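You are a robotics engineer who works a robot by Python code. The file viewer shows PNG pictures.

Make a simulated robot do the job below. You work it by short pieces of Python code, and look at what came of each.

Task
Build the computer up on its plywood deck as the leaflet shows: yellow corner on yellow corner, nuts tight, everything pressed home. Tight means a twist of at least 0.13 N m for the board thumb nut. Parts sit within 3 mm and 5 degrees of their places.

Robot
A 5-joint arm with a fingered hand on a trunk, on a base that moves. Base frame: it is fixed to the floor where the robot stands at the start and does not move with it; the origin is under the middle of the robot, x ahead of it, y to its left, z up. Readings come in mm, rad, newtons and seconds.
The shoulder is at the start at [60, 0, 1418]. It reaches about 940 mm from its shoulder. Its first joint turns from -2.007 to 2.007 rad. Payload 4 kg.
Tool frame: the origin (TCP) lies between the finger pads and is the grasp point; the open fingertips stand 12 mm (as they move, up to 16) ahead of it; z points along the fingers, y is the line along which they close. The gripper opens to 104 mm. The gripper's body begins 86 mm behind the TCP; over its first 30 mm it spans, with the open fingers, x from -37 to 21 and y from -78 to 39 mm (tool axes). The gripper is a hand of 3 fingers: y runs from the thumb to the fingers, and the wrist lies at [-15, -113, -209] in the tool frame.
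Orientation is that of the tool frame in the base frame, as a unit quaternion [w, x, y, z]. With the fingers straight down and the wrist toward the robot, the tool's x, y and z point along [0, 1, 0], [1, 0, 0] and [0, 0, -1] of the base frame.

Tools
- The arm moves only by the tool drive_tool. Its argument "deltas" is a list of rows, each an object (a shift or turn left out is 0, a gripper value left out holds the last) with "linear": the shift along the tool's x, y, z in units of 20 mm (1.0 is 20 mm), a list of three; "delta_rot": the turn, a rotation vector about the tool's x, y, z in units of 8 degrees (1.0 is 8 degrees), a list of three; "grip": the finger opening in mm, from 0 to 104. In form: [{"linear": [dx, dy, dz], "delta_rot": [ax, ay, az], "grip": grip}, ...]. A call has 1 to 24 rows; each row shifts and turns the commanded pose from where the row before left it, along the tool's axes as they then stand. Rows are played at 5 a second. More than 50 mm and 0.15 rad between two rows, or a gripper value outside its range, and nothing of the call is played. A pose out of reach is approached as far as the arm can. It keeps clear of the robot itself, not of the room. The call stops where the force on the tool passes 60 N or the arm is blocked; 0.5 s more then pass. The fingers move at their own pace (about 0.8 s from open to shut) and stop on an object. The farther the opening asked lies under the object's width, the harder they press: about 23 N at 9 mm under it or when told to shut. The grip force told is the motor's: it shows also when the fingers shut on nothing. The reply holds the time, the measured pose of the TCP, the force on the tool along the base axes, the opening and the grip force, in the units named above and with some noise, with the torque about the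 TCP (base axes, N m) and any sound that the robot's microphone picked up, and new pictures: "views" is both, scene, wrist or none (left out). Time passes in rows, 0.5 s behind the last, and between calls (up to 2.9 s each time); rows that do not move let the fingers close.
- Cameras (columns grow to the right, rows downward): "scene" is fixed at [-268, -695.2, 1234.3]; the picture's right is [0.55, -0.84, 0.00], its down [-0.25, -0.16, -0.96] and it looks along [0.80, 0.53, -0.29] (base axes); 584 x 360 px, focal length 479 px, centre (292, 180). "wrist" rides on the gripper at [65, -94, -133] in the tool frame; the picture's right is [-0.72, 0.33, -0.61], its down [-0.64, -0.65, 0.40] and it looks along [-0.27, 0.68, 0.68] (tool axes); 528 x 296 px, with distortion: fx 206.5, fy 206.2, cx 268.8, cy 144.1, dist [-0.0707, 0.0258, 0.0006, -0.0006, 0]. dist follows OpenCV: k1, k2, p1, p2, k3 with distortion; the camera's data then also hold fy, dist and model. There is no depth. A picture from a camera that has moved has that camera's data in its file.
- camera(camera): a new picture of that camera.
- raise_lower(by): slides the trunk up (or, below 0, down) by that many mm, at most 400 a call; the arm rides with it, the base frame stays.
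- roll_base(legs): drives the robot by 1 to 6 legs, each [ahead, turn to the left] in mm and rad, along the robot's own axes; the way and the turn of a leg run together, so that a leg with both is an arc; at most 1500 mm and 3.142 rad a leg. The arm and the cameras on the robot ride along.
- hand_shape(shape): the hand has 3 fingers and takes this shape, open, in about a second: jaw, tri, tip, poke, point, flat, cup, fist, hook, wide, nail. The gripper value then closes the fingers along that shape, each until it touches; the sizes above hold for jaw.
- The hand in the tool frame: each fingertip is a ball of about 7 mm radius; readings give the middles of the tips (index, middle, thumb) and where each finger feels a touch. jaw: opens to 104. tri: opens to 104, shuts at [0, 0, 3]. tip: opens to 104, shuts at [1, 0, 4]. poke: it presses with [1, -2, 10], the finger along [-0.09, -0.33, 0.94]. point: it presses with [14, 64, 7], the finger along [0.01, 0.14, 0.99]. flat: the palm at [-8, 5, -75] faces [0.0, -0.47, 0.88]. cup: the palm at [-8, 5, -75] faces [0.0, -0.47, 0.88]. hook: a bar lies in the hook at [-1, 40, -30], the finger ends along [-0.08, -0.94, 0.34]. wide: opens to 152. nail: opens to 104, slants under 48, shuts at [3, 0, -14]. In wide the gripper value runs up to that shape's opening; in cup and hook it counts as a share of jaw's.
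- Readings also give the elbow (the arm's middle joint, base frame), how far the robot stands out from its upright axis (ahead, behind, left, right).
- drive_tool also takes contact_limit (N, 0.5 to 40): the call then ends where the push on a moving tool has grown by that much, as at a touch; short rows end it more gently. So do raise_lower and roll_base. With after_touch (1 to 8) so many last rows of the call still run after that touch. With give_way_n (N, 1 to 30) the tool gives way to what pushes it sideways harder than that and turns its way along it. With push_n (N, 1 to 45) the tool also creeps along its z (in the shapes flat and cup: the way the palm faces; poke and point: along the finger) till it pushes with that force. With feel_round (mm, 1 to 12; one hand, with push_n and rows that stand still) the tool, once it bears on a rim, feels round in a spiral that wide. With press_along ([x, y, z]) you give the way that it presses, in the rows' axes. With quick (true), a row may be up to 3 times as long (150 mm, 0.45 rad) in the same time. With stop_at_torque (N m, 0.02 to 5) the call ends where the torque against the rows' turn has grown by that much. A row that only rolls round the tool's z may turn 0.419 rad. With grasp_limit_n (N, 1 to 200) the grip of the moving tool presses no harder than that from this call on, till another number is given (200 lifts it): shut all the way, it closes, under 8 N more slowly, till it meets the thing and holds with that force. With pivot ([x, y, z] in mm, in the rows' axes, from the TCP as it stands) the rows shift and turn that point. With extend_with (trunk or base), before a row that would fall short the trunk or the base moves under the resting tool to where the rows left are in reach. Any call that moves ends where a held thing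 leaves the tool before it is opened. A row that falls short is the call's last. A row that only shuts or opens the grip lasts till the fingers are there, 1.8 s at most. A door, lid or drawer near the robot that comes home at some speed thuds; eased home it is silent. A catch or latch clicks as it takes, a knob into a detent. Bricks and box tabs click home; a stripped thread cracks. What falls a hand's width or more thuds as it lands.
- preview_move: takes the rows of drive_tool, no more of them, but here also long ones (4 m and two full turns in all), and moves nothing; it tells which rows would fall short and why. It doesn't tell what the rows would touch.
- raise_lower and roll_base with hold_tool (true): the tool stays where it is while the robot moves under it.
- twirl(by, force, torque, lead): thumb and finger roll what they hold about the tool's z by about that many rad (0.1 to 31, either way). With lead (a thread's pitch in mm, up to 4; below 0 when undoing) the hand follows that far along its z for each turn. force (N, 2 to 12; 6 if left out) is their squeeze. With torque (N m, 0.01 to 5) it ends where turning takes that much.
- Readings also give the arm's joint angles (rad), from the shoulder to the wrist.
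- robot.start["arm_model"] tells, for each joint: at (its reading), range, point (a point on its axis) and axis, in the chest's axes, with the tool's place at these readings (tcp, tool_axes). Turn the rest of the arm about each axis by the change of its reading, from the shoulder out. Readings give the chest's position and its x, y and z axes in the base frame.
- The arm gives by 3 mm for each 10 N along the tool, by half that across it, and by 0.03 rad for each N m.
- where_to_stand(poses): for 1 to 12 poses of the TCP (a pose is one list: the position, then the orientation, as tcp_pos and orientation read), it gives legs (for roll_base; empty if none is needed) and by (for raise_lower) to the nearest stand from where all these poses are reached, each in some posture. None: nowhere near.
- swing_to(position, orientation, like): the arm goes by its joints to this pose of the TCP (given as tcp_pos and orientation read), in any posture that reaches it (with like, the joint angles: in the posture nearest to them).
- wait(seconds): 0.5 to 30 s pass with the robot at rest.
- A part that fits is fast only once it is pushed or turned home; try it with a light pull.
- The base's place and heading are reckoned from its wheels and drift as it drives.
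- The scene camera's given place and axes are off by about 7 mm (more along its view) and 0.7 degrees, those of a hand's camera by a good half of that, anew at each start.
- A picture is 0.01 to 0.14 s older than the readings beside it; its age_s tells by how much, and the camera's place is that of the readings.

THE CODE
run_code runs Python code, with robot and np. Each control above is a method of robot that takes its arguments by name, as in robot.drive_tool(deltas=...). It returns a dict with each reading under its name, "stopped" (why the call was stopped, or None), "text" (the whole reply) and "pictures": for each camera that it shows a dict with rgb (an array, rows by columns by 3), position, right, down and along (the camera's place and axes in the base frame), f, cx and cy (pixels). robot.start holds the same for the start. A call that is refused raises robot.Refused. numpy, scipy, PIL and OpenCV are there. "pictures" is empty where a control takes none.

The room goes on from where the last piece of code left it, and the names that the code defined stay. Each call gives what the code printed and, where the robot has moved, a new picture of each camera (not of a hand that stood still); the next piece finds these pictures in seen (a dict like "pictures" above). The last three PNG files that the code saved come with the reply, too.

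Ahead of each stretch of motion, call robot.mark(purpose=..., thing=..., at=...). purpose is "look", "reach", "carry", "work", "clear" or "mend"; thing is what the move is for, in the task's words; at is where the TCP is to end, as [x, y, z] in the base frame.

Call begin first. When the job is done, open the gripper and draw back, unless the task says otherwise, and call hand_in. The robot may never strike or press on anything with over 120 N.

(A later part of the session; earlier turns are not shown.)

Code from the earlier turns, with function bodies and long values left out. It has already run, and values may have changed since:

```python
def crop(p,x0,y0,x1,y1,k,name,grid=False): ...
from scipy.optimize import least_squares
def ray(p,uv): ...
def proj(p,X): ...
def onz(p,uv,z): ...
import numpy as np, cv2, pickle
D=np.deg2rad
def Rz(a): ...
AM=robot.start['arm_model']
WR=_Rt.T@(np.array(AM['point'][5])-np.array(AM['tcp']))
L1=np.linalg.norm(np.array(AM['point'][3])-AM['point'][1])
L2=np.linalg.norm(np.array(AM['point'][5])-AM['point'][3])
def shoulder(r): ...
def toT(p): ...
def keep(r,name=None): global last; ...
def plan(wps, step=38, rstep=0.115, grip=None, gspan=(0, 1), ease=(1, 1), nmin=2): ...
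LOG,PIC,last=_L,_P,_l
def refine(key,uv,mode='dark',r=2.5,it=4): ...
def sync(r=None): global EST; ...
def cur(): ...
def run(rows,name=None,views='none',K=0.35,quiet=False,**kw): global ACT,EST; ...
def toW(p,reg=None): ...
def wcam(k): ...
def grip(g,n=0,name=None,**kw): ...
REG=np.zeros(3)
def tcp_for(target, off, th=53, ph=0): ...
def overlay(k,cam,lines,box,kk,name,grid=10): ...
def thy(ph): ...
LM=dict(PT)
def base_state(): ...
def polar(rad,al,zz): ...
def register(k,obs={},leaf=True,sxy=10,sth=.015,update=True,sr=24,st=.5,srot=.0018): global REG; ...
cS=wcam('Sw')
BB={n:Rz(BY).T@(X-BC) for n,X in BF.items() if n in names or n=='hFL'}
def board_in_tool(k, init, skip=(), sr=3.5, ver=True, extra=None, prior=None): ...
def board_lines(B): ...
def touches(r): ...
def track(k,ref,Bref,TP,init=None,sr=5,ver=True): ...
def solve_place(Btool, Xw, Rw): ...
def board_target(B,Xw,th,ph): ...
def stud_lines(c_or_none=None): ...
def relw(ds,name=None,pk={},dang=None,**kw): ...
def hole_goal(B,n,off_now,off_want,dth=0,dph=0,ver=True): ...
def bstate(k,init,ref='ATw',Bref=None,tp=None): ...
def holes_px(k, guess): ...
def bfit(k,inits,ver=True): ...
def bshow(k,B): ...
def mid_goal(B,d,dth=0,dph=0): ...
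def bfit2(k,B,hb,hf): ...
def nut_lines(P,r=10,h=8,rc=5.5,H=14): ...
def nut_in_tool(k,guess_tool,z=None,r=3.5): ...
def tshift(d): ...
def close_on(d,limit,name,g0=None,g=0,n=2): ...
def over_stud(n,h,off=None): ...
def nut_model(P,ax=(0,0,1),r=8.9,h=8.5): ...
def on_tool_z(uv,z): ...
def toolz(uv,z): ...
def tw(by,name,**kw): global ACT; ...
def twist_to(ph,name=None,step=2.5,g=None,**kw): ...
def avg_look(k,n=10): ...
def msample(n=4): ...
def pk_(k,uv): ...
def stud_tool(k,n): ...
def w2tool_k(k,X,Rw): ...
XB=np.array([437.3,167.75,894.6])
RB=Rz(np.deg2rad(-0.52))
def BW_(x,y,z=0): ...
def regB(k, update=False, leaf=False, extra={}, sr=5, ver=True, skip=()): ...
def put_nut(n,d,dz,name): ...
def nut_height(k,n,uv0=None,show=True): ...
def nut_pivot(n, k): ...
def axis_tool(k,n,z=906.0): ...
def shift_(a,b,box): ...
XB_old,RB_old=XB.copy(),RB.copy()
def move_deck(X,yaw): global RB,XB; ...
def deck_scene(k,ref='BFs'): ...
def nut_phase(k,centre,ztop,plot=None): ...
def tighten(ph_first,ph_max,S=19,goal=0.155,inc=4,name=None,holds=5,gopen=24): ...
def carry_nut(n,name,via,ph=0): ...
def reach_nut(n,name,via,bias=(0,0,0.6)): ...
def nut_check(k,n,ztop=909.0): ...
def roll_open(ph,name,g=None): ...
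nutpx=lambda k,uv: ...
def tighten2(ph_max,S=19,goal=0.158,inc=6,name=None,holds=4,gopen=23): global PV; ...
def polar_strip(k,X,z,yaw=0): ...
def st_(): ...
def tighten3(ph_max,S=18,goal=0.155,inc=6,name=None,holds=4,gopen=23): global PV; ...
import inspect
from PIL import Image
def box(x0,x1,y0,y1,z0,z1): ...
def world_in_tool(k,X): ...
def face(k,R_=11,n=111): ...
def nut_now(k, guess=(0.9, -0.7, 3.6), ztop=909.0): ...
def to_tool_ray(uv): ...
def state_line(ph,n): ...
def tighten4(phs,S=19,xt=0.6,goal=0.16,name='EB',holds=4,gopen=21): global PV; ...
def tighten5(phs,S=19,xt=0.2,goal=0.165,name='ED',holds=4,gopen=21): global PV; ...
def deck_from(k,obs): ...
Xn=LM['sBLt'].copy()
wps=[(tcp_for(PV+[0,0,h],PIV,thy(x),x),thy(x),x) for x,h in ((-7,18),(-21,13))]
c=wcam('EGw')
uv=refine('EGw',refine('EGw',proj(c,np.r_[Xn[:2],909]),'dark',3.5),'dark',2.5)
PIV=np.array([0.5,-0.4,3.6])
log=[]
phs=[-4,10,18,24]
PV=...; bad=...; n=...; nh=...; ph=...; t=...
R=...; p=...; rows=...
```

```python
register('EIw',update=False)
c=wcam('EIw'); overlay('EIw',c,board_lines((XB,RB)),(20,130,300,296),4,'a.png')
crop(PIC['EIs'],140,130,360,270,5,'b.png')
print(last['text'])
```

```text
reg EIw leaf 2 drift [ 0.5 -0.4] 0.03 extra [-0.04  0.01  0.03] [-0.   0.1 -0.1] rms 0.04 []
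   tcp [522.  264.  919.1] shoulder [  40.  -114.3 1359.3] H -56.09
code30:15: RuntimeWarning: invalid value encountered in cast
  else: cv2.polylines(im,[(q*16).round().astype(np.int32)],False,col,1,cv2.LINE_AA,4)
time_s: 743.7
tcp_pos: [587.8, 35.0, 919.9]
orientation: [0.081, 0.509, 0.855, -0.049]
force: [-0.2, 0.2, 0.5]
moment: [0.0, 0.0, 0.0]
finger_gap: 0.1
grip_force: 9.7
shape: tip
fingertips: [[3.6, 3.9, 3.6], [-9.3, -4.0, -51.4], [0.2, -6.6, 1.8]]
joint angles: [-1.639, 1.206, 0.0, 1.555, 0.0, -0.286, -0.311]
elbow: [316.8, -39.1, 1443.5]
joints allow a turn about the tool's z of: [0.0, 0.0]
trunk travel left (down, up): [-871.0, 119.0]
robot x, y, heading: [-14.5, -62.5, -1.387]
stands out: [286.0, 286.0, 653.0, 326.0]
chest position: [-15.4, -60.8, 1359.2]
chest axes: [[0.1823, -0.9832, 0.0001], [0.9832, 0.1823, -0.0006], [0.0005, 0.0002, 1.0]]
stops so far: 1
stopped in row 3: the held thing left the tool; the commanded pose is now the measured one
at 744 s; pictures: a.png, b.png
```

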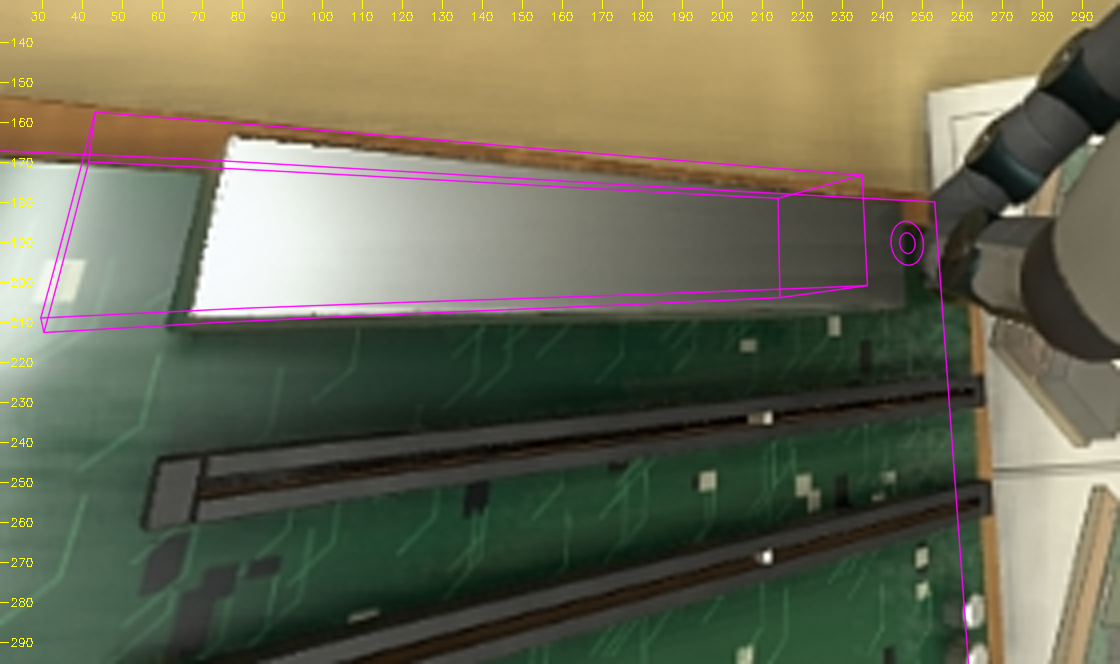

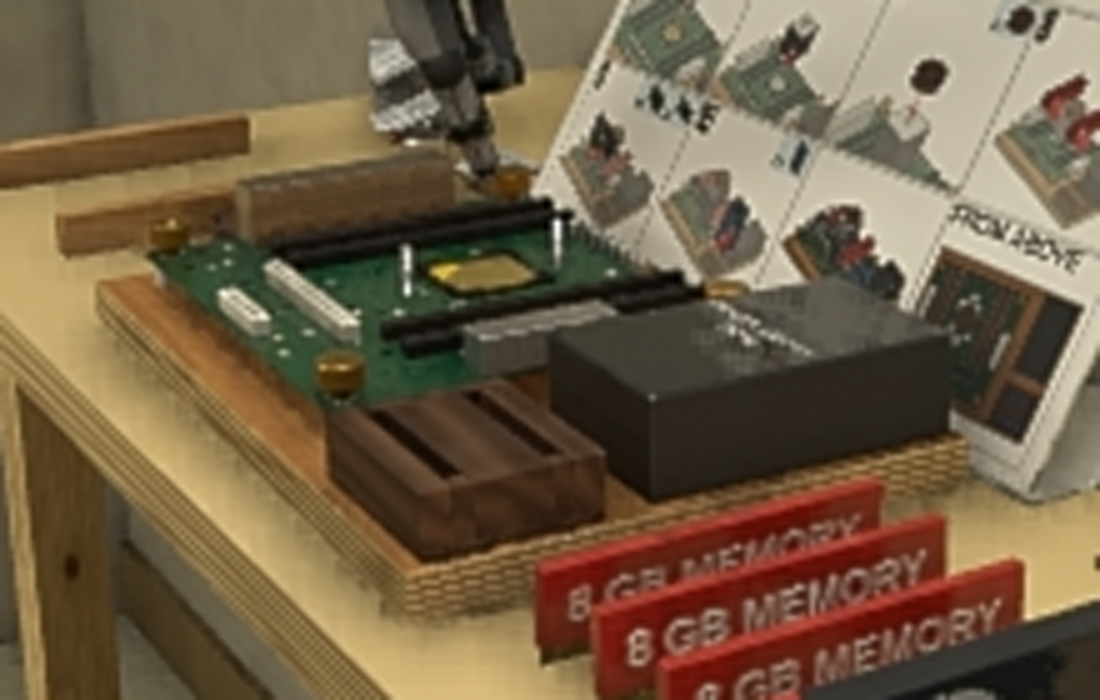

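```python
x=deck_from('EIw',[((50,113,27.5),(245,179)),((50,93,27.5),(246,206)),((-50,113,27.5),(77,163.5)),((-50,93,27.5),(67,208)),((34,76,6),(211.3,234)),((34,53,6),(211.3,268.5))])
move_deck([x[0],x[1],894.6],np.rad2deg(x[2]))
B=board_in_tool('EIw',w2tool_k('EIw',XB,RB)) if False else None
print(BB)
```

```text
[444.6 156.3] -2.31 [ 0.9  1.   0.8  0.8  0.4 -1.4 -1.1  1.2  0.4 -1.   0.2 -0.9]
{'l0': array([ 68.639, 100.021,   0.005]), 'l1': array([54.426, 91.933,  0.005]), 'l3': array([25.951, 66.123,  0.005]), 'l4': array([76.503, 43.323,  0.005]), 'l5': array([76.352, 36.988,  0.005]), 'l6': array([33.956, 36.499,  0.005]), 'l7': array([ 73.178, -22.461,   0.005]), 'l8': array([ 67.336, -41.131,   0.005]), 'l9': array([ 36.856, -36.153,   0.005]), 'l10': array([ 24.361, -34.602,   0.005]), 'l11': array([-59.704, 100.526,   0.005]), 'l12': array([-66.888,  81.138,   0.005]), 'l13': array([-75.622,  76.824,   0.005]), 'l14': array([-38.569,  26.631,   0.005]), 'l15': array([-46.918,  16.68 ,   0.005]), 'l16': array([-46.243,  -8.696,   0.005]), 'l17': array([-28.018, -23.051,   0.005]), 'l18': array([-40.358, -36.838,   0.005]), 'l19': array([ -7.   , -36.481,   0.005]), 'l20': array([-13.336, -36.343,   0.005]), 'l21': array([  6.884, -65.008,   0.005]), 'l22': array([ 22.883, -66.438,   0.005]), 'l23': array([ 42.569, -84.8  ,   0.005]), 'l24': array([ 83.291, -90.671,   0.005]), 'l25': array([-72.846, -80.714,   0.005]), 'l26': array([-86.962, -46.723,   0.005]), 'd0': array([66.61 , 26.353,  0.005]), 'd1': array([65.54 , 16.606,  0.005]), 'd2': array([ 2.543, 41.893,  0.005]), 'd3': array([-14.287,  33.598,   0.005]), 'd4': array([-8.859, 21.468,  0.005]), 'd8': array([-51.363, -66.959,   0.005]), 'd9': array([-59.02 , -86.164,   0.005]), 'd10': array([-86.034, -81.459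,   0.005]), 'd11': array([-34.378, -19.852,   0.005]), 'hFR': array([ -85.136, -103.972,    0.005]), 'hFL': array([-85., 104.,   0.]), 'hBR': array([  85.161, -103.945,    0.005]), 'hBL': array([ 85.173, 103.939,   0.005])}
at 744 s; pictures: none, as the robot has not moved
```

```python
def tile(ks,X,half,kk,cam=None,cols=4,lines=None):
    ims=[]
    for k in ks:
        c=cam(k) if cam else wcam(k); uv=proj(c,np.array(X(k) if callable(X) else X,float)); x0=int(round(uv[0]-half)); y0=int(round(uv[1]-half))
        img=np.clip(PIC[k].get('f32',PIC[k]['rgb']),0,255).astype(np.uint8); img=cv2.copyMakeBorder(img,200,200,200,200,cv2.BORDER_CONSTANT)
        sub_=img[max(y0+200,0):y0+200+2*half,max(x0+200,0):x0+200+2*half]
        if sub_.shape[:2]!=(2*half,2*half): sub_=np.zeros((2*half,2*half,3),np.uint8)
        im=cv2.resize(sub_,None,fx=kk,fy=kk,interpolation=cv2.INTER_CUBIC)
        if lines is not None:
            for L in (lines(k) if callable(lines) else lines):
                L=np.array(L,float)
                if 1<len(L)<12: L=np.concatenate([np.linspace(L[j],L[j+1],6) for j in range(len(L)-1)])
                q=(np.atleast_2d(proj(c,L))-[x0,y0]+.5)*kk-.5
                if np.isfinite(q).all() and abs(q).max()<1e4: cv2.polylines(im,[(q*16).round().astype(np.int32)],False,(255,0,255),1,cv2.LINE_AA,4)
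        cv2.putText(im,f'{k} {x0},{y0}',(4,14),0,.5,(255,255,0),1); ims.append(im)
    while len(ims)%cols: ims.append(np.zeros_like(ims[0]))
    return np.vstack([np.hstack(ims[i:i+cols]) for i in range(0,len(ims),cols)])
Image.fromarray(tile(['DUw','DZw','DKw','EGw','BEw','CEw'],[584,381,873],28,8,cols=3)).save('a.png')
Image.fromarray(tile(['BJw','BKw','BOw','BPw','CPw','CVw'],XB_old+RB_old@np.array([22,0,3.]),50,4.6,cols=3)).save('b.png')
```

```text
at 744 s; pictures: a.png, b.png
```

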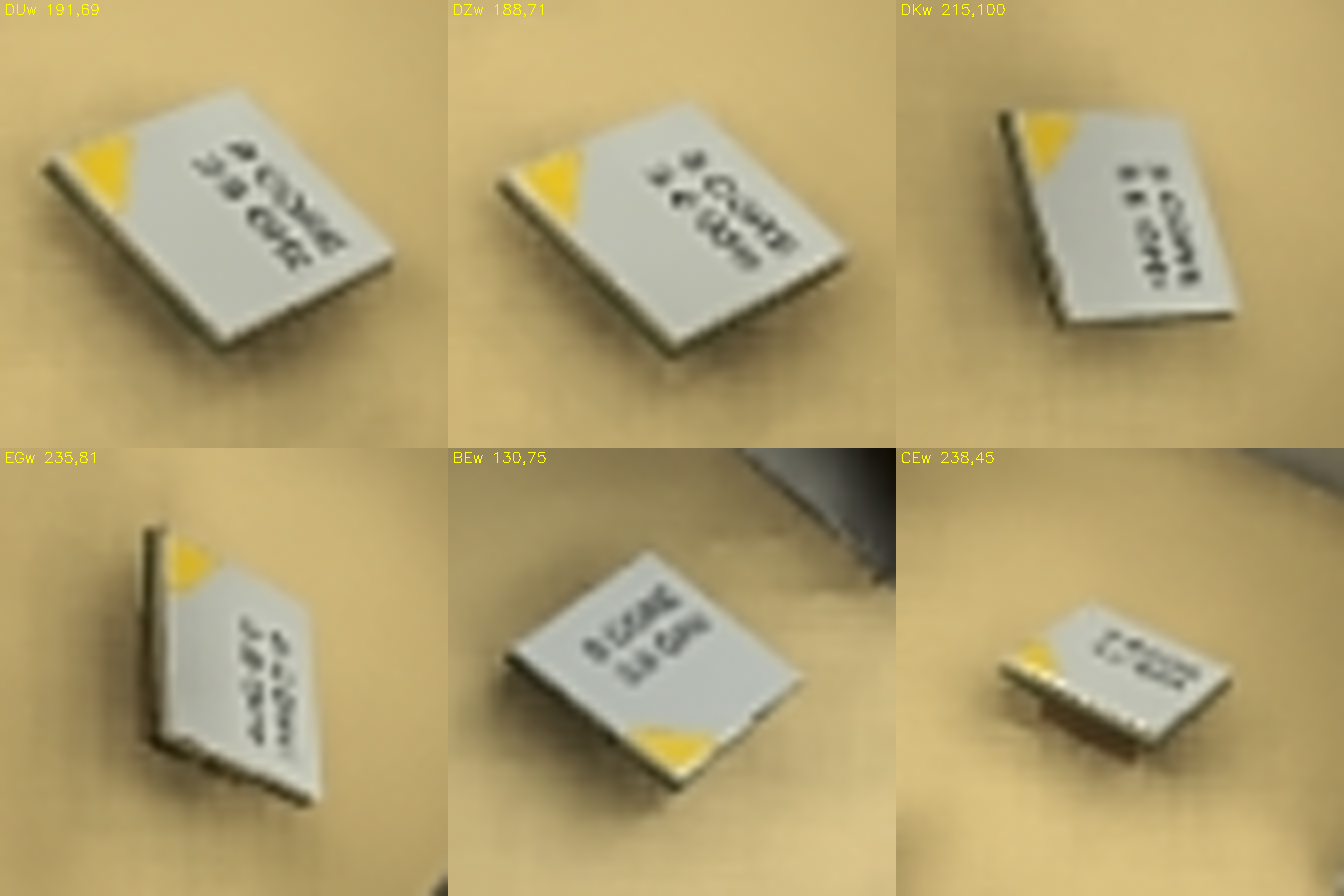

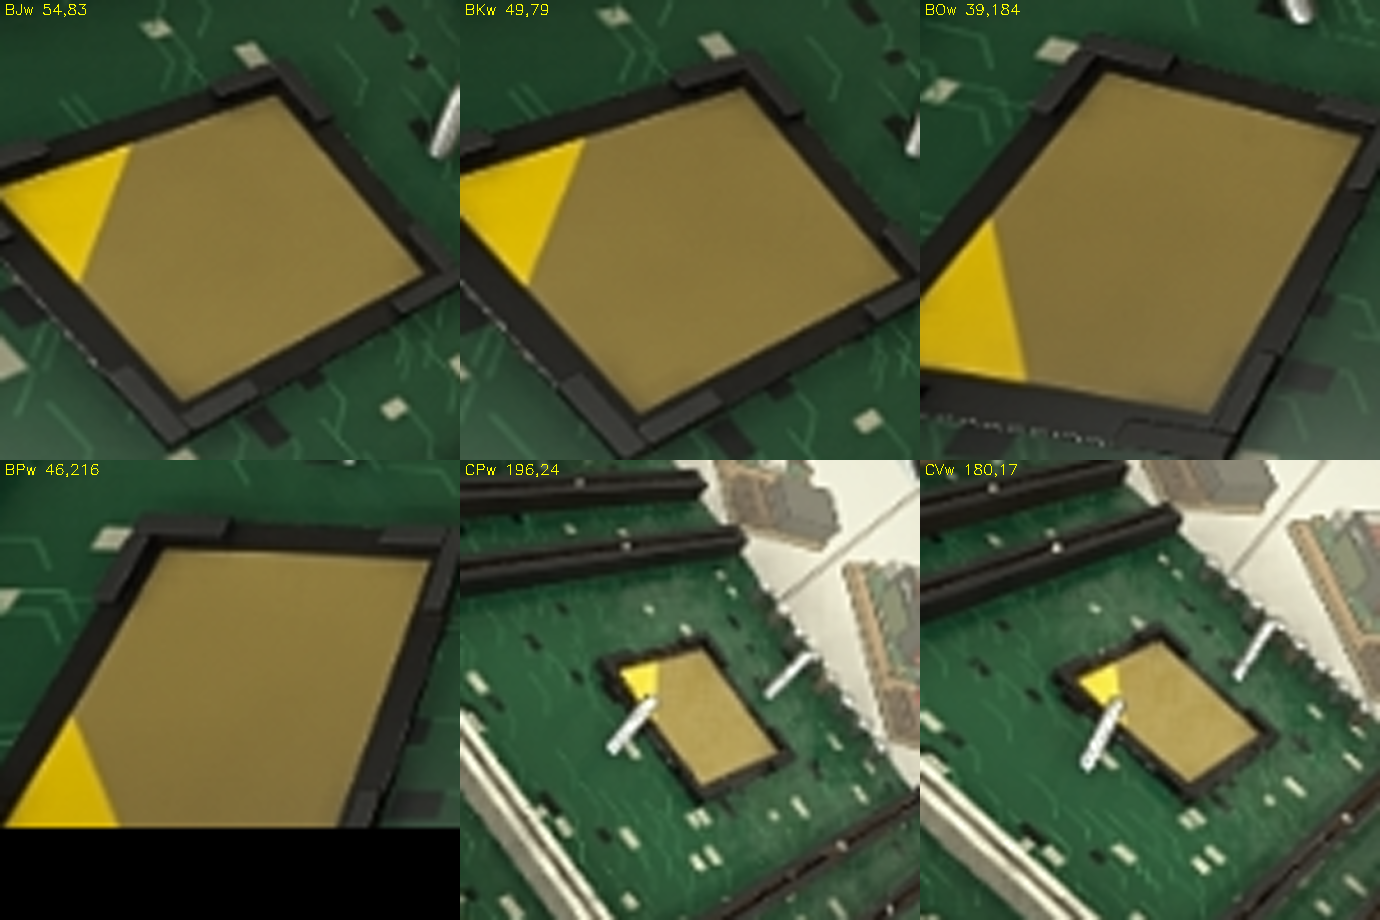

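```python
def px_(x0,y0,k,pts): return [(x0+(X+.5)/k-.5,y0+(Y+.5)/k-.5) for X,Y in pts]
OB={'DUw':px_(191,69,8,[(57,157),(236,86),(396,250),(226,336)]),
'DZw':px_(188,71,8,[(64,170),(242,98),(403,250),(230,340)]),
'DKw':px_(215,100,8,[(122,110),(284,118),(344,310),(176,318)]),
'EGw':px_(235,81,8,[(168,78),(308,158),(322,352),(170,284)]),
'CEw':px_(238,45,8,[(112,212),(196,154),(338,222),(256,288)])}
c=wcam('BEw'); cor=np.array([[-1,1],[1,1],[1,-1],[-1,-1.]])
print([proj(c,np.r_[584+19*a,381+19*b,875]).round(1) for a,b in cor])
pb=px_(130,75,8,[(235,330),(356,230),(202,102),(62,202)]); print(np.round(pb,1)); OB['BEw']=pb
def f(x):
    o=[]
    for i,(k,ob) in enumerate(OB.items()):
        P=np.c_[x[:2]+x[5+2*i:7+2*i]+(cor*x[3])@Rz(x[4])[:2,:2].T,np.full(4,x[2])]; o+=[(proj(wcam(k),P)-np.array(ob)).ravel()/.4,x[5+2*i:7+2*i]/1.2]
    return np.concatenate(o)
s=least_squares(f,np.r_[584,381,875,19,0,np.zeros(12)]); x=s.x; print(x[:4].round(2),np.rad2deg(x[4]).round(2),x[5:].round(1),np.sqrt(np.mean(s.fun**2)))
CPU0=x[:5].copy()
def cpu_lines(X,Rr,h=19.,t=4.5): return [X+L@Rr.T for L in box(-h,h,-h,h,-t,0)]
off={k:x[5+2*i:7+2*i] for i,k in enumerate(OB)}
Image.fromarray(tile(list(OB),[584,381,873],28,8,cols=3,lines=lambda k:cpu_lines(np.r_[x[:2]+off[k],x[2]],Rz(x[4]),x[3],4.5))).save('a.png')
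```

```text
[array([160. , 116.2]), array([139.8, 100.1]), array([156.4,  88.4]), array([174.8, 103.6])]
[[158.9 115.8]
 [174.1 103.3]
 [154.8  87.3]
 [137.3  99.8]]
[577.24 378.42 882.95  15.03] 2.79 [ 0.4 -0.4  0.7 -1.5 -0.2  0.2 -0.6 -2.6 -6.  -2.2  5.7  6.6] 15.714469907532228
at 744 s; pictures: a.png
```

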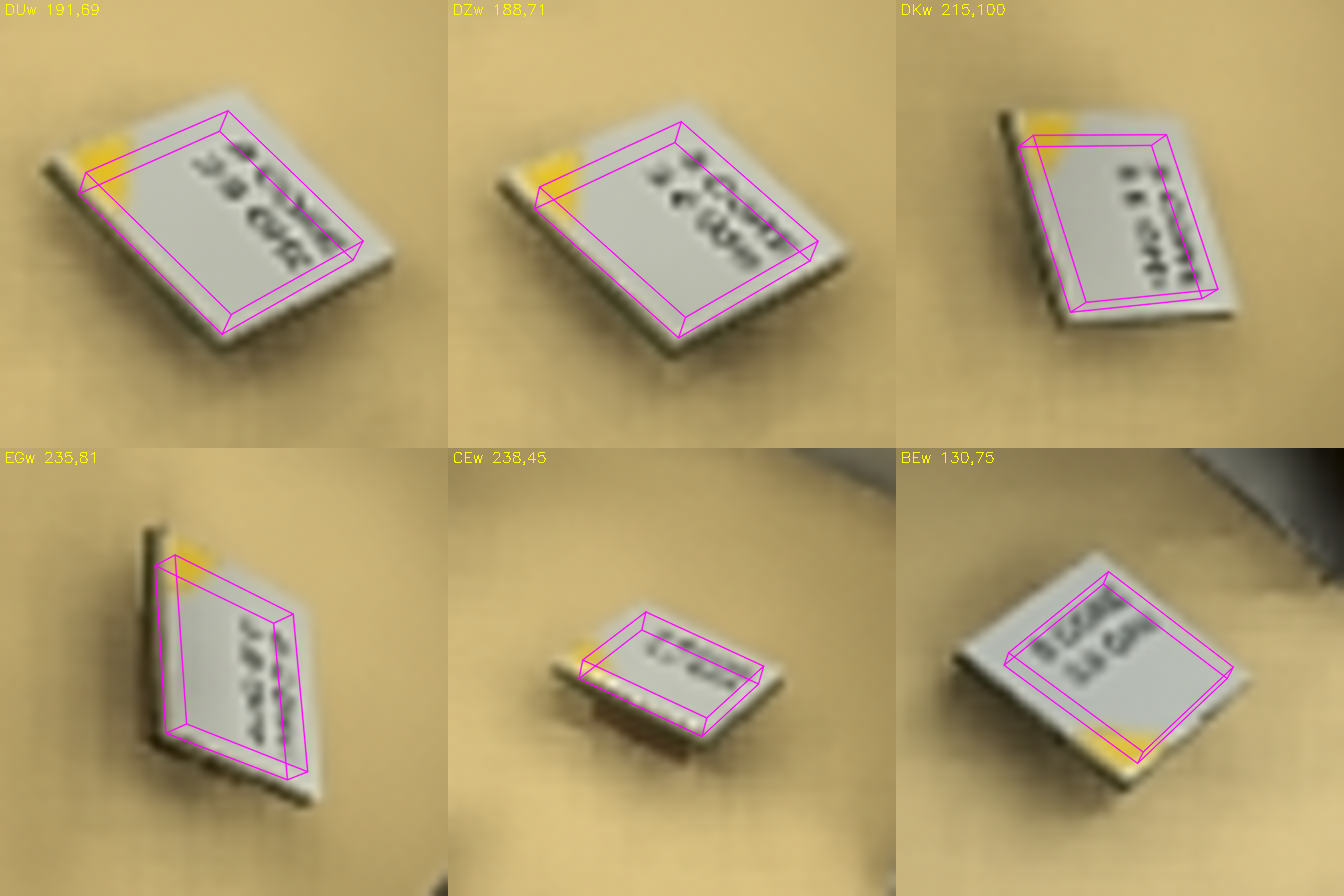

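```python
OB['BEw']=px_(130,75,8,[(235,330),(62,202),(202,102),(356,230)])
s=least_squares(f,np.r_[584,381,875,19,0,np.zeros(12)]); x=s.x; print(x[:4].round(2),np.rad2deg(x[4]).round(2),x[5:].round(1),np.sqrt(np.mean(s.fun**2)))
CPU0=x[:5].copy()
off={k:x[5+2*i:7+2*i] for i,k in enumerate(OB)}
Image.fromarray(tile(list(OB),[584,381,873],28,8,cols=3,lines=lambda k:cpu_lines(np.r_[x[:2]+off[k],x[2]],Rz(x[4]),x[3],4.0))).save('a.png')
def sock_lines(X,Rr,hi=19.6,ho=22.8,zb=2.5,zt=4.8,ln=10.5):
    L=[box(-19,19,-19,19,0,zb)[0]]
    for sx in(-1,1):
        for sy in(-1,1):
            q=np.array([[ho,ho],[ho,ho-ln-1],[hi,ho-ln-1],[hi,hi],[ho-ln-1,hi],[ho-ln-1,ho],[ho,ho]])*[sx,sy]; L.append(np.c_[q,np.full(7,zt)])
    L+=[np.array([[x_,0,0],[x_,0,21.3]]) for x_ in(-36,36)]
    return [X+(l+[22,0,0])@Rr.T for l in L]
XB_s,RB_s=XB,RB; XB,RB=XB_old,RB_old
for k in ['BJw','BKw','BOw','BPw']: regB(k)
XB,RB=XB_s,RB_s
Image.fromarray(tile(['BJw','BKw','BOw','BPw'],XB_old+RB_old@np.array([22,0,3.]),58,5.5,cols=2,lines=sock_lines(XB_old,RB_old))).save('b.png')
```

```text
[586.19 382.47 874.52  19.48] 0.22 [ 0.3  0.5  0.4  0.1 -0.5  0.1  1.   0.6 -1.2 -0.6 -0.  -0.7] 0.5843637708604862
regB 21 of 21 reg BJw leaf 0 drift [ 0. -0.] 0.0 extra [-0.51  0.3   0.58] [ 0.5 -0.4  0.7] rms 0.12    tcp [519.5  62.1 922.6] shoulder [  40.  -114.3 1359.3] H -56.09
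regB 17 of 17 reg BKw leaf 0 drift [ 0. -0.] 0.0 extra [-0.17  0.11  0.19] [ 0.2 -0.4  0.4] rms 0.12    tcp [522.9  62.2 912.3] shoulder [  40.  -114.3 1359.3] H -56.09
regB 13 of 13 reg BOw leaf 0 drift [-0.  0.] -0.0 extra [-0.21  0.4   0.51] [ 0.2 -0.6  0.6] rms 0.18    tcp [521.3  61.7 910. ] shoulder [  40.  -114.3 1359.3] H -56.09
regB 12 of 12 reg BPw leaf 0 drift [0. 0.] 0.0 extra [-0.13  0.52  0.59] [ 0.4 -0.8  0.8] rms 0.22    tcp [520.3  59.6 909.6] shoulder [  40.  -114.3 1359.3] H -56.09
at 744 s; pictures: a.png, b.png
```

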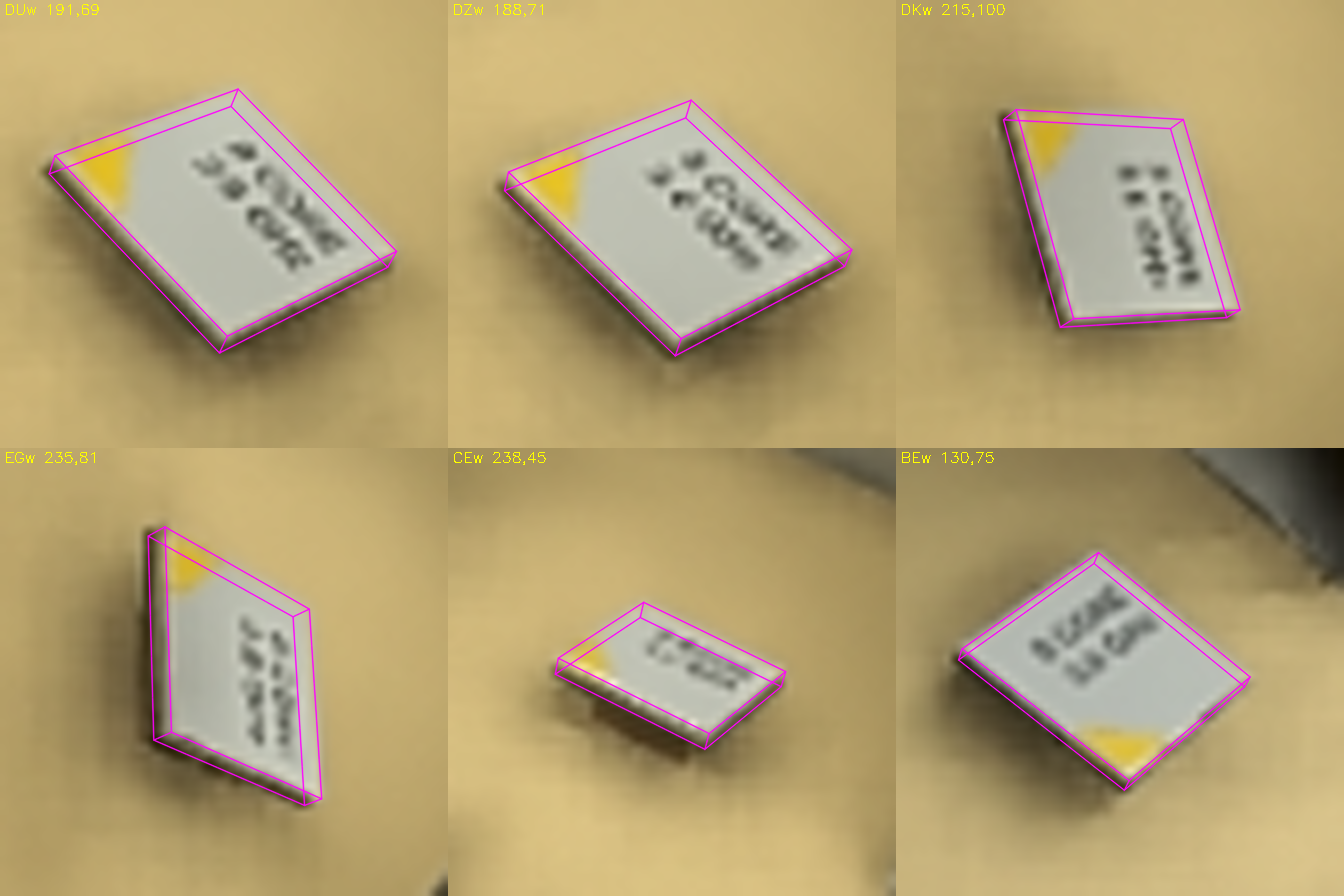

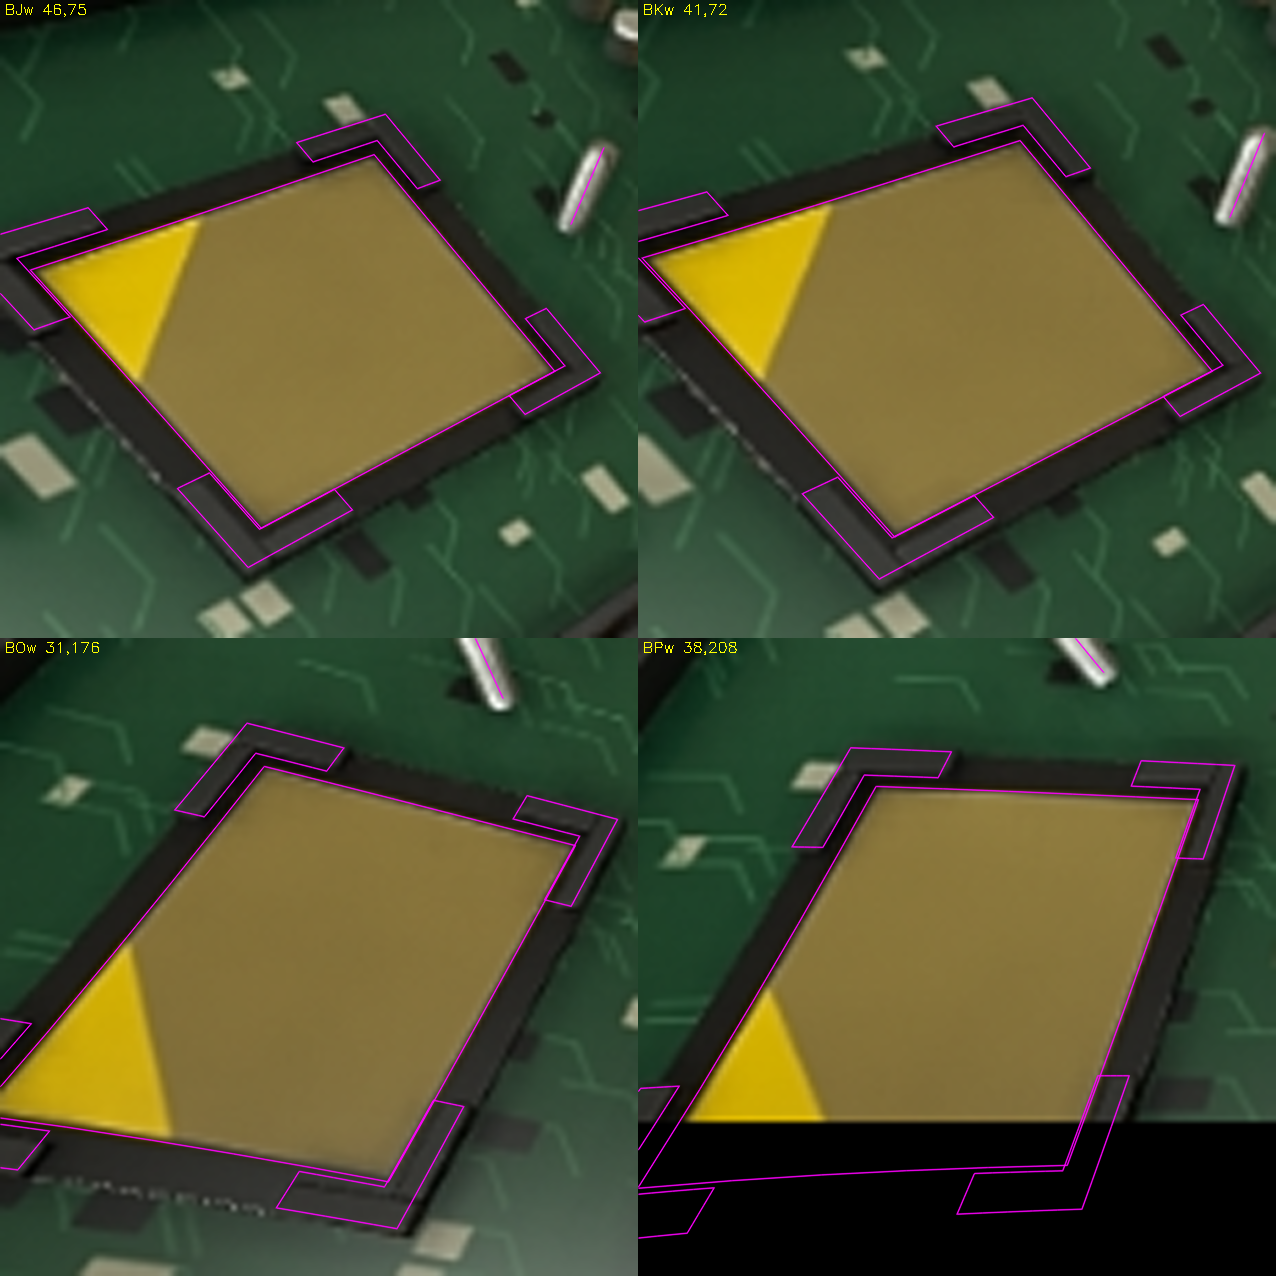

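```python
prev=None
for e in LOG:
    if e['cam']!='wrist': continue
    b=e['base']; key=tuple(np.round(np.array(b)/[15,15,.03]))
    if key!=prev: print(e['name'],'base',toT(np.r_[b[:2],0])[:2].round(0),'H',round(np.rad2deg(b[2])+23),'tcp',toT(e['tcp']).round(0))
    prev=key
print(REG)
print(AM)
print(L1,L2,WR)
```

```text
A base [-4.  2.] H 23 tcp [ 236.  266. 1019.]
Q base [  1. 523.] H -90 tcp [-81.  72. 985.]
AG base [ -2. 882.] H 25 tcp [ 435. 1079. 1000.]
AI base [411. 972.] H 0 tcp [485. 576. 991.]
AO base [376. 976.] H 0 tcp [399. 587. 940.]
BF base [-23. -12.] H -56 tcp [-380. -331. 1052.]
DW base [ 11. -63.] H -56 tcp [553. 216. 928.]
[ 3.976  0.933 -0.007]
{'at': [-0.63879, 1.68494, 0.0, 2.32809, 0.0, -2.0101, 0.0555], 'range': [[-1.95477, 1.95477], [-0.31416, 2.70526], [0.0, 0.0], [0.03491, 2.56563], [0.0, 0.0], [-2.00713, 2.00713], [-3.00197, 3.00197]], 'point': [[60.0, -0.2, -99.9], [60.0, -0.2, 0.1], [141.2, 60.1, -11.5], [327.2, 198.3, -75.7], [276.8, 160.9, -177.4], [128.7, 50.9, -332.6], [179.7, 88.8, -361.9]], 'axis': [[0.0, 0.0002, -1.0], [-0.5962, 0.8028, 0.0001], [0.0, 0.0, 0.0], [-0.5962, 0.8028, 0.0001], [0.0, 0.0, 0.0], [-0.5962, 0.8028, 0.0001], [0.729, 0.5415, -0.4188]], 'slides': [False, False, False, False, False, False, False], 'tcp': [278.5, 183.4, -462.4], 'tool_axes': [[-0.5766, 0.8154, 0.0505], [0.7333, 0.4893, 0.4721], [0.3602, 0.3093, -0.8801]]}
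341.38501724592425 356.5482015099782 [ -15.105 -113.403 -209.179]
at 744 s; pictures: none, as the robot has not moved
```

```python
ks=['ABw','ACw','ADw','AEw','AFw','AGw','ACs','AEs','AGs']
ims=[cv2.resize(PIC[k]['rgb'],(528,310)) for k in ks]
for k,im in zip(ks,ims): cv2.putText(im,k,(4,16),0,.6,(255,255,0),1)
Image.fromarray(np.vstack([np.hstack(ims[i:i+3]) for i in (0,3,6)])).save('a.png')
```

```text
at 744 s; pictures: a.png
```

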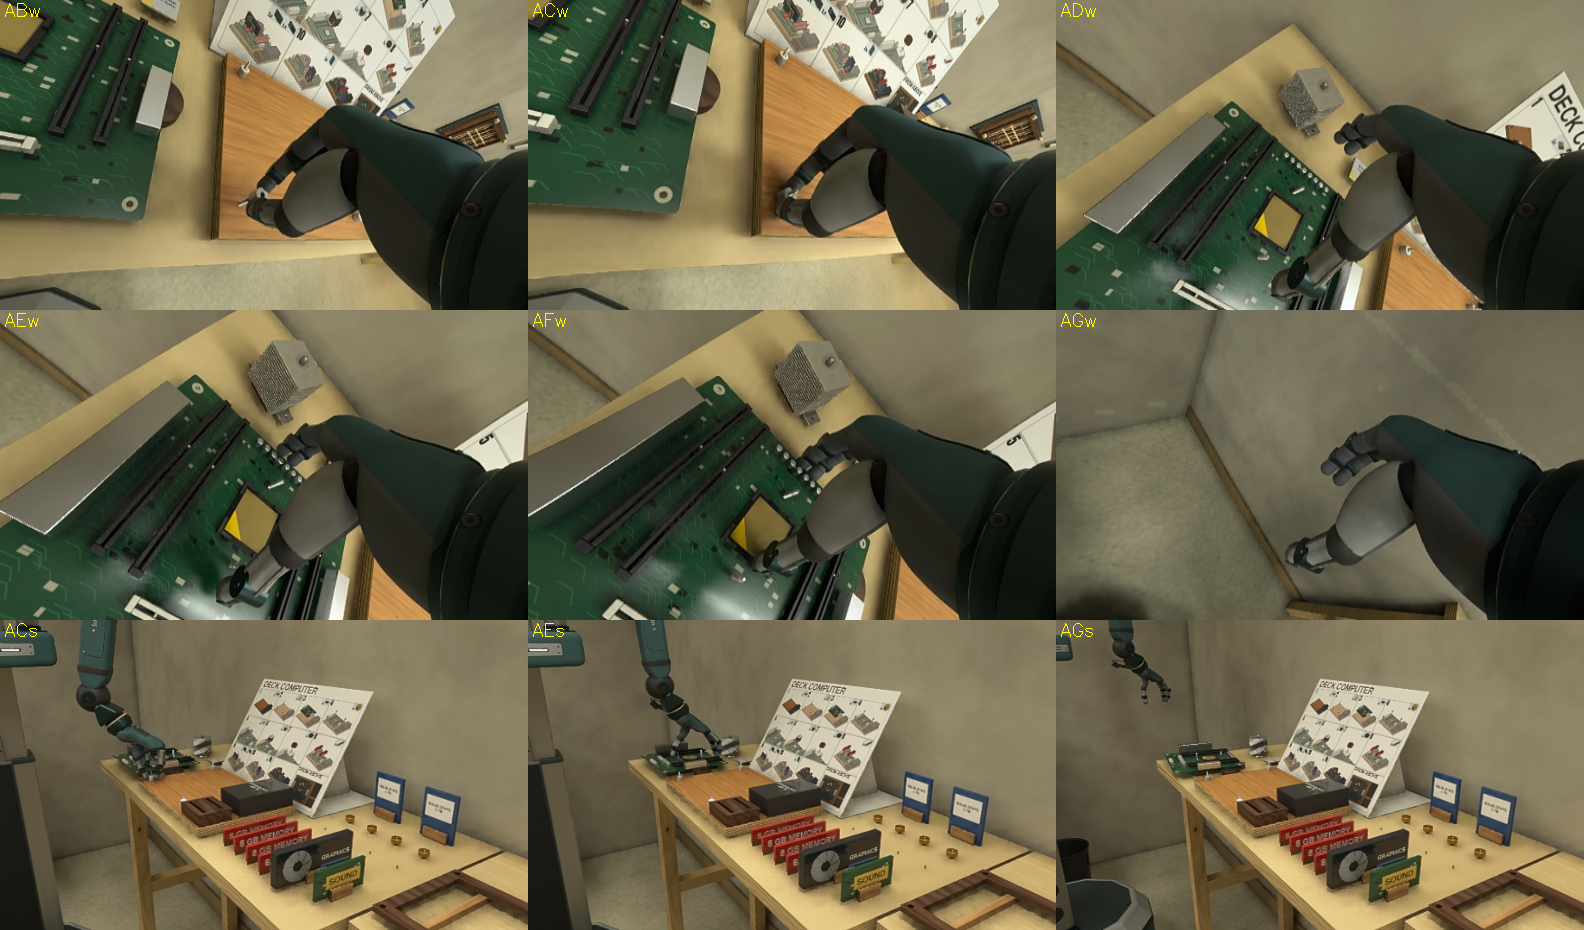

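```python
ks=['AHw','AIw','AJw','BAw','BBw','BCw','BDw','BEw','Qw']
ims=[PIC[k]['rgb'].copy() for k in ks]
for k,im in zip(ks,ims): cv2.putText(im,k,(4,16),0,.6,(255,255,0),1)
Image.fromarray(np.vstack([np.hstack(ims[i:i+3]) for i in (0,3,6)])).save('a.png')
ks=['0s','Qs','AGs','AIs']
ims=[cv2.resize(PIC[k]['rgb'][:, :300],None,fx=2,fy=2,interpolation=cv2.INTER_CUBIC) for k in ks]
for k,im in zip(ks,ims): cv2.putText(im,k,(4,16),0,.6,(255,255,0),1)
Image.fromarray(np.vstack([np.hstack(ims[:2]),np.hstack(ims[2:])])).save('b.png')
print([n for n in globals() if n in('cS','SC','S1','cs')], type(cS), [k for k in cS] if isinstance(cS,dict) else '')
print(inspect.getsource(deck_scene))
```

```text
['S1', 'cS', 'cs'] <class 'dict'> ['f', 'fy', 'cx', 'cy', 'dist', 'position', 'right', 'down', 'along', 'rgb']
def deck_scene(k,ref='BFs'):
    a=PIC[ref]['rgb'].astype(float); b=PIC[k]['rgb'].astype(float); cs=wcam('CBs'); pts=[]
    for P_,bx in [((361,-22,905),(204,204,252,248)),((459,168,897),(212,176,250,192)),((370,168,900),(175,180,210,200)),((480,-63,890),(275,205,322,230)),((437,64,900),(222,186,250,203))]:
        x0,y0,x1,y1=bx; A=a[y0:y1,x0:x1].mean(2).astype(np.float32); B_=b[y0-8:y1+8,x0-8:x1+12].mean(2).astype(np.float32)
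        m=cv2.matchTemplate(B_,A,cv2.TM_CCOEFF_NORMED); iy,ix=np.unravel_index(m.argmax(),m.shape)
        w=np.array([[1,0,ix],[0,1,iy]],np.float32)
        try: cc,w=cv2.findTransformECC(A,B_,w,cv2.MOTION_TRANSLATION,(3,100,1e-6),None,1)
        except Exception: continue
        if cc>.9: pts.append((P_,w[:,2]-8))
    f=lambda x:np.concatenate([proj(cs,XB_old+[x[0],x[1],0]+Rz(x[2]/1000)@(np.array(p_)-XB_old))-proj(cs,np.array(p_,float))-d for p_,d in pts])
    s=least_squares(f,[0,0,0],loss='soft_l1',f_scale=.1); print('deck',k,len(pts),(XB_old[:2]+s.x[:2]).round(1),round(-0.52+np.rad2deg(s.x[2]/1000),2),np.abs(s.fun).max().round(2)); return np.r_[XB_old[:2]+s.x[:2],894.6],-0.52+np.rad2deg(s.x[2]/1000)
at 744 s; pictures: a.png, b.png
```

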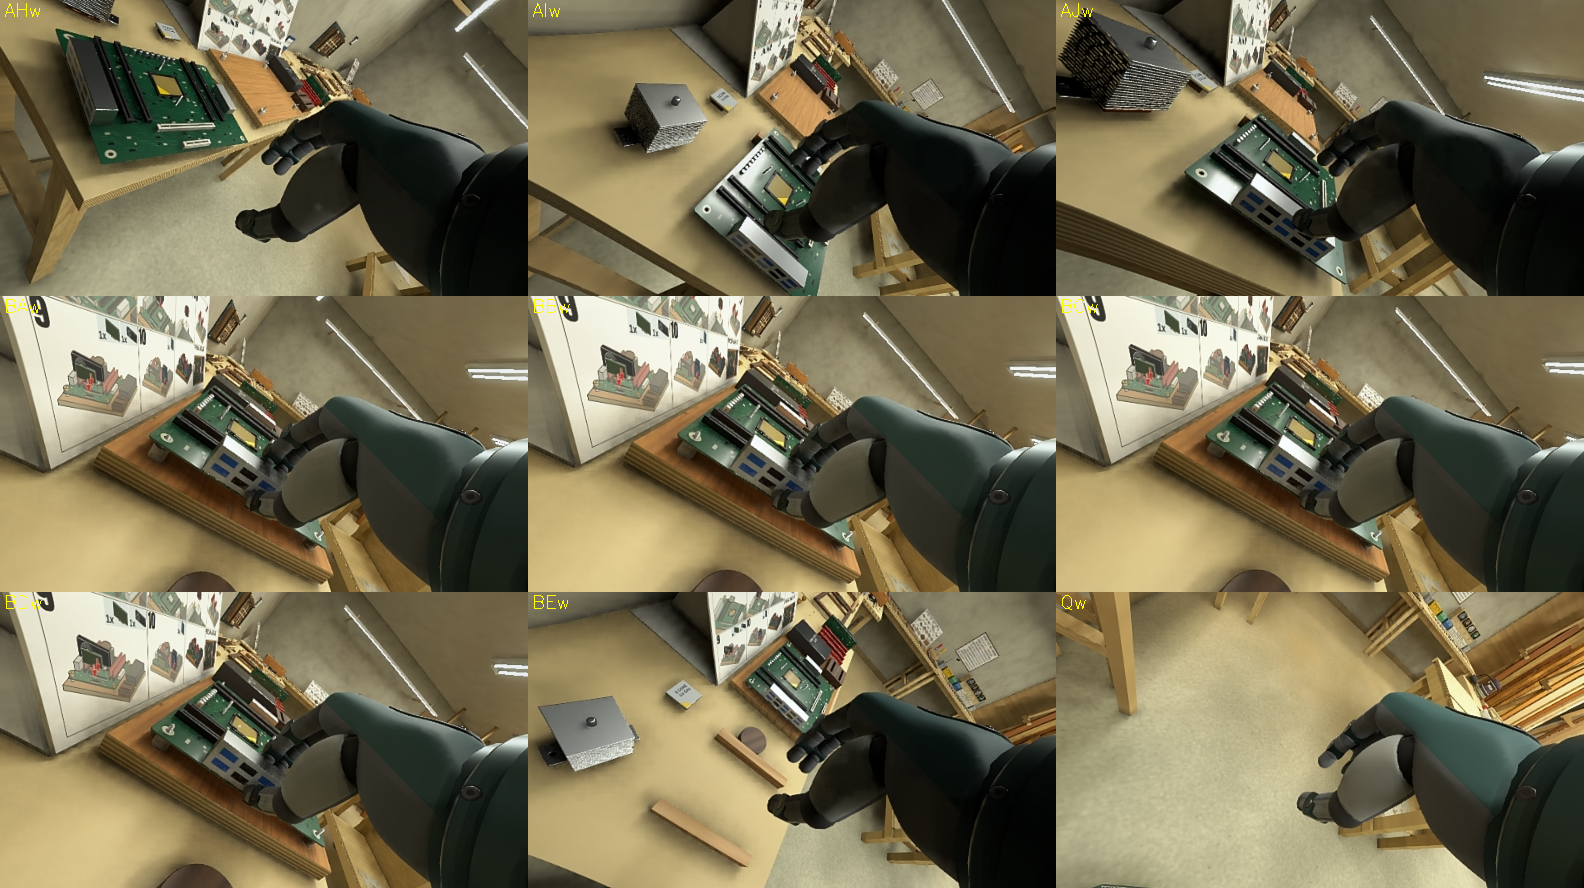

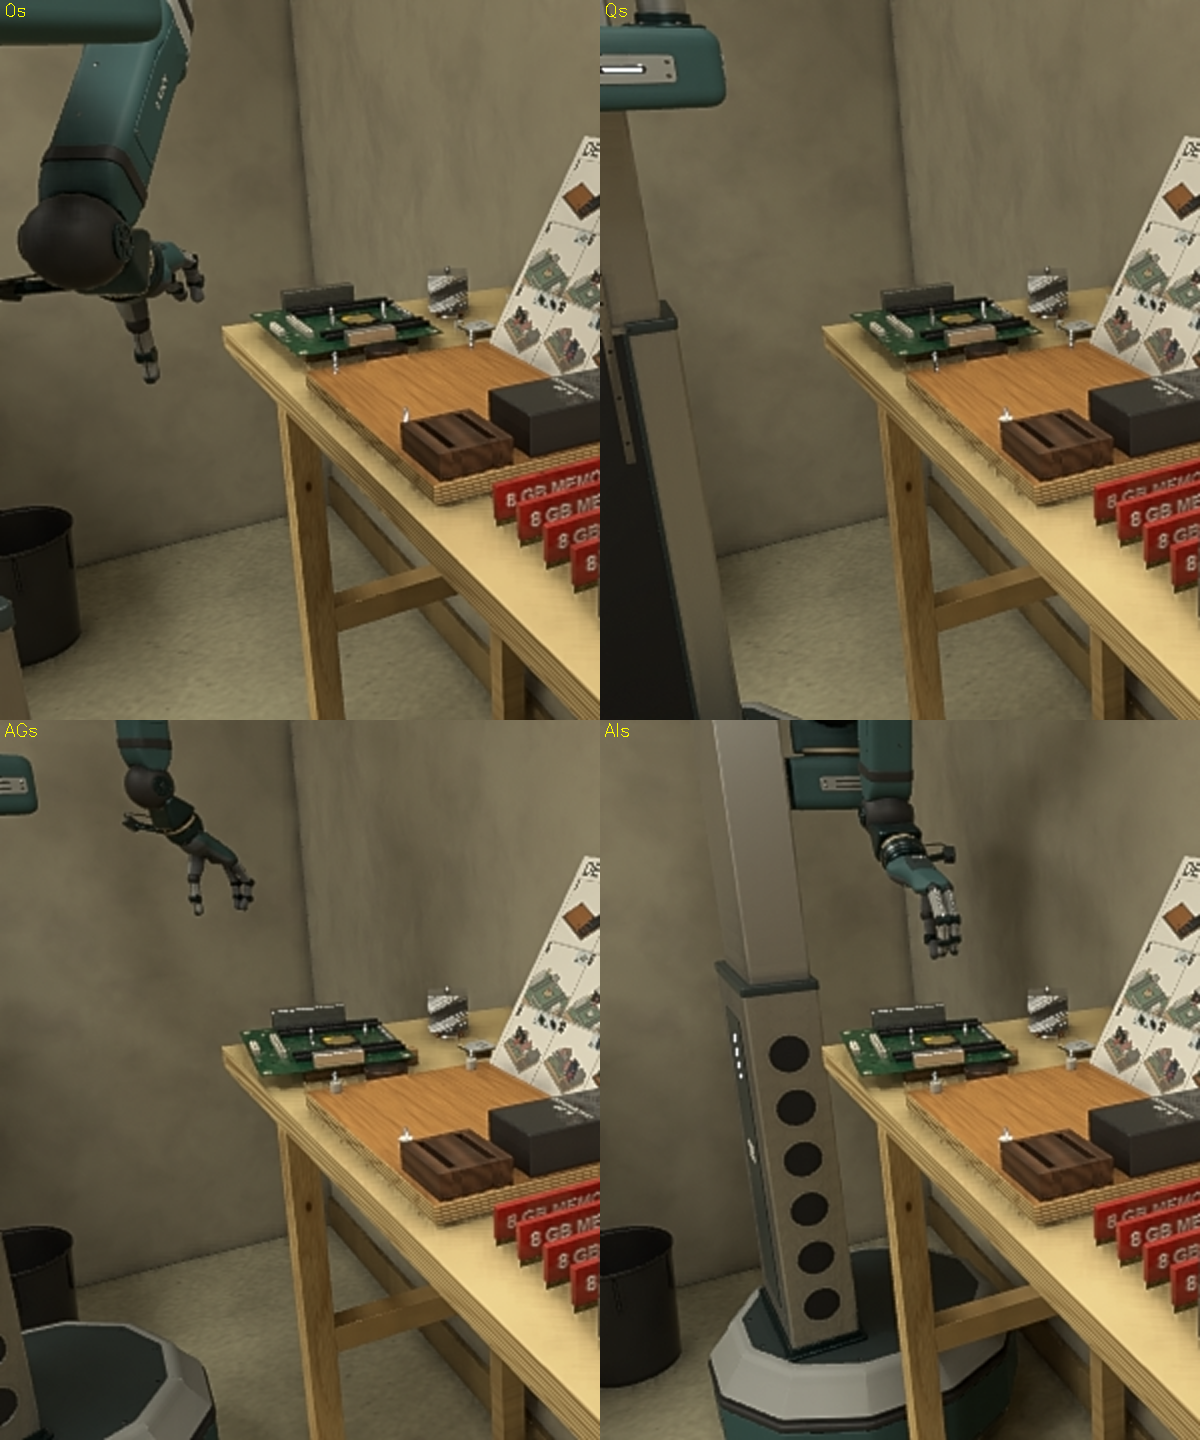

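```python
cs=wcam('CBs')
for uv in [(139.5,207),(154,358)]:
    d=ray(cs,uv); t=(362-cs['position'][0])/d[0]; print('leg front-left edge',(cs['position']+t*d).round(0))
c=wcam('AHw'); print('foot',[onz(c,uv,0).round(0) for uv in [(28,280),(40,286),(50,276)]])
def sim_legs(b,H,legs):
    P=[np.array(b,float)]; b=np.array(b,float)
    for d,t in legs:
        for i in range(40):
            h=H+t/80; b=b+d/40*np.array([np.cos(h),np.sin(h)]); H+=t/40; P.append(b)
    return np.array(P),H
b0,H0=base_state(); print(b0,np.rad2deg(H0))
legs=[[0,D(-90)-H0],[-660,0],[-175,D(-50)],[-400,0]]
P,H=sim_legs(b0,H0,legs); print(P[-1],np.rad2deg(H),'leg clearance',np.linalg.norm(P-[362,575],axis=1).min())
S_=P[-1]+60*np.array([np.cos(H),np.sin(H)]); dd=np.array([586.2,382.5])-S_; a1=np.rad2deg(np.arctan2(dd[1],dd[0])-np.arcsin(15/np.linalg.norm(dd))); print('pick r',np.linalg.norm(dd),'alpha',a1)
for d in (140,160,180,200):
    S2=S_+d*np.array([np.cos(H),np.sin(H)]); dd=BW_(22,0,0)[:2]-S2; print(d,'place r',np.linalg.norm(dd).round(),'alpha',np.rad2deg(np.arctan2(dd[1],dd[0])-np.arcsin(15/np.linalg.norm(dd))).round(1))
```

```text
leg front-left edge [362. 577. 729.]
leg front-left edge [362. 596. 197.]
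foot [array([379., 603.,   0.]), array([342., 588.,   0.]), array([355., 563.,   0.])]
[  6.736 -64.351] -56.09408163221082
[ 384.789 1006.386] -139.99999999999991 leg clearance 315.8482294489753
pick r 635.4463729980471 alpha -68.44222488491955
140 place r 760.0 alpha -73.1
160 place r 752.0 alpha -71.7
180 place r 746.0 alpha -70.3
200 place r 739.0 alpha -68.8
at 744 s; pictures: none, as the robot has not moved
```

```python
p,R,a=cur(); shW=toW(shoulder(last))
robot.mark(purpose='clear',thing='thumb nut',at=[float(x) for x in polar(450,19,1060)])
wps=[(p+[0,0,28],51.7,-15),(polar(540,30,1010),53,4),(polar(450,19,1060),thy(26),26)]
rows,poses=plan(wps,grip=52,gspan=(.25,.8))
pv=robot.preview_move(deltas=rows); print(pv['text'])
run(rows,'EJ',grasp_limit_n=8)
regB('EJw')
```

```text
every row is in reach
fingertips at the last pose, as now bent (base frame): [[448.0, -152.0, 1059.0], [429.0, -172.0, 1107.0], [437.0, -150.0, 1059.0]]
t 746.5 az,th,ph [15.4 49.9 26. ] F [ 0.1 -0.3  0.4] M [ 0.015  0.017 -0.02 ] gap 50.4 gf 0.1 
   | stops so far: 1
   rows 12 est [ 465.3   32.5 1060.4] meas-cmd [-0.6  0.7  1.1] [ 0.05 -0.3   0.1 ] tips [[-0.3, 33.3, 4.6], [-9.4, -3.9, -47.3], [0.0, -33.5, 3.1]]
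regB 30 of 30 reg EJw leaf 0 drift [ 0. -0.] 0.0 extra [ 0.32 -0.5  -0.71] [-0.6 -0.1 -0.2] rms 0.1    tcp [ 464.8   32.5 1060.4] shoulder [  39.7 -114.6 1359.3] H -56.06
at 747 s; pictures: scene, wrist
```

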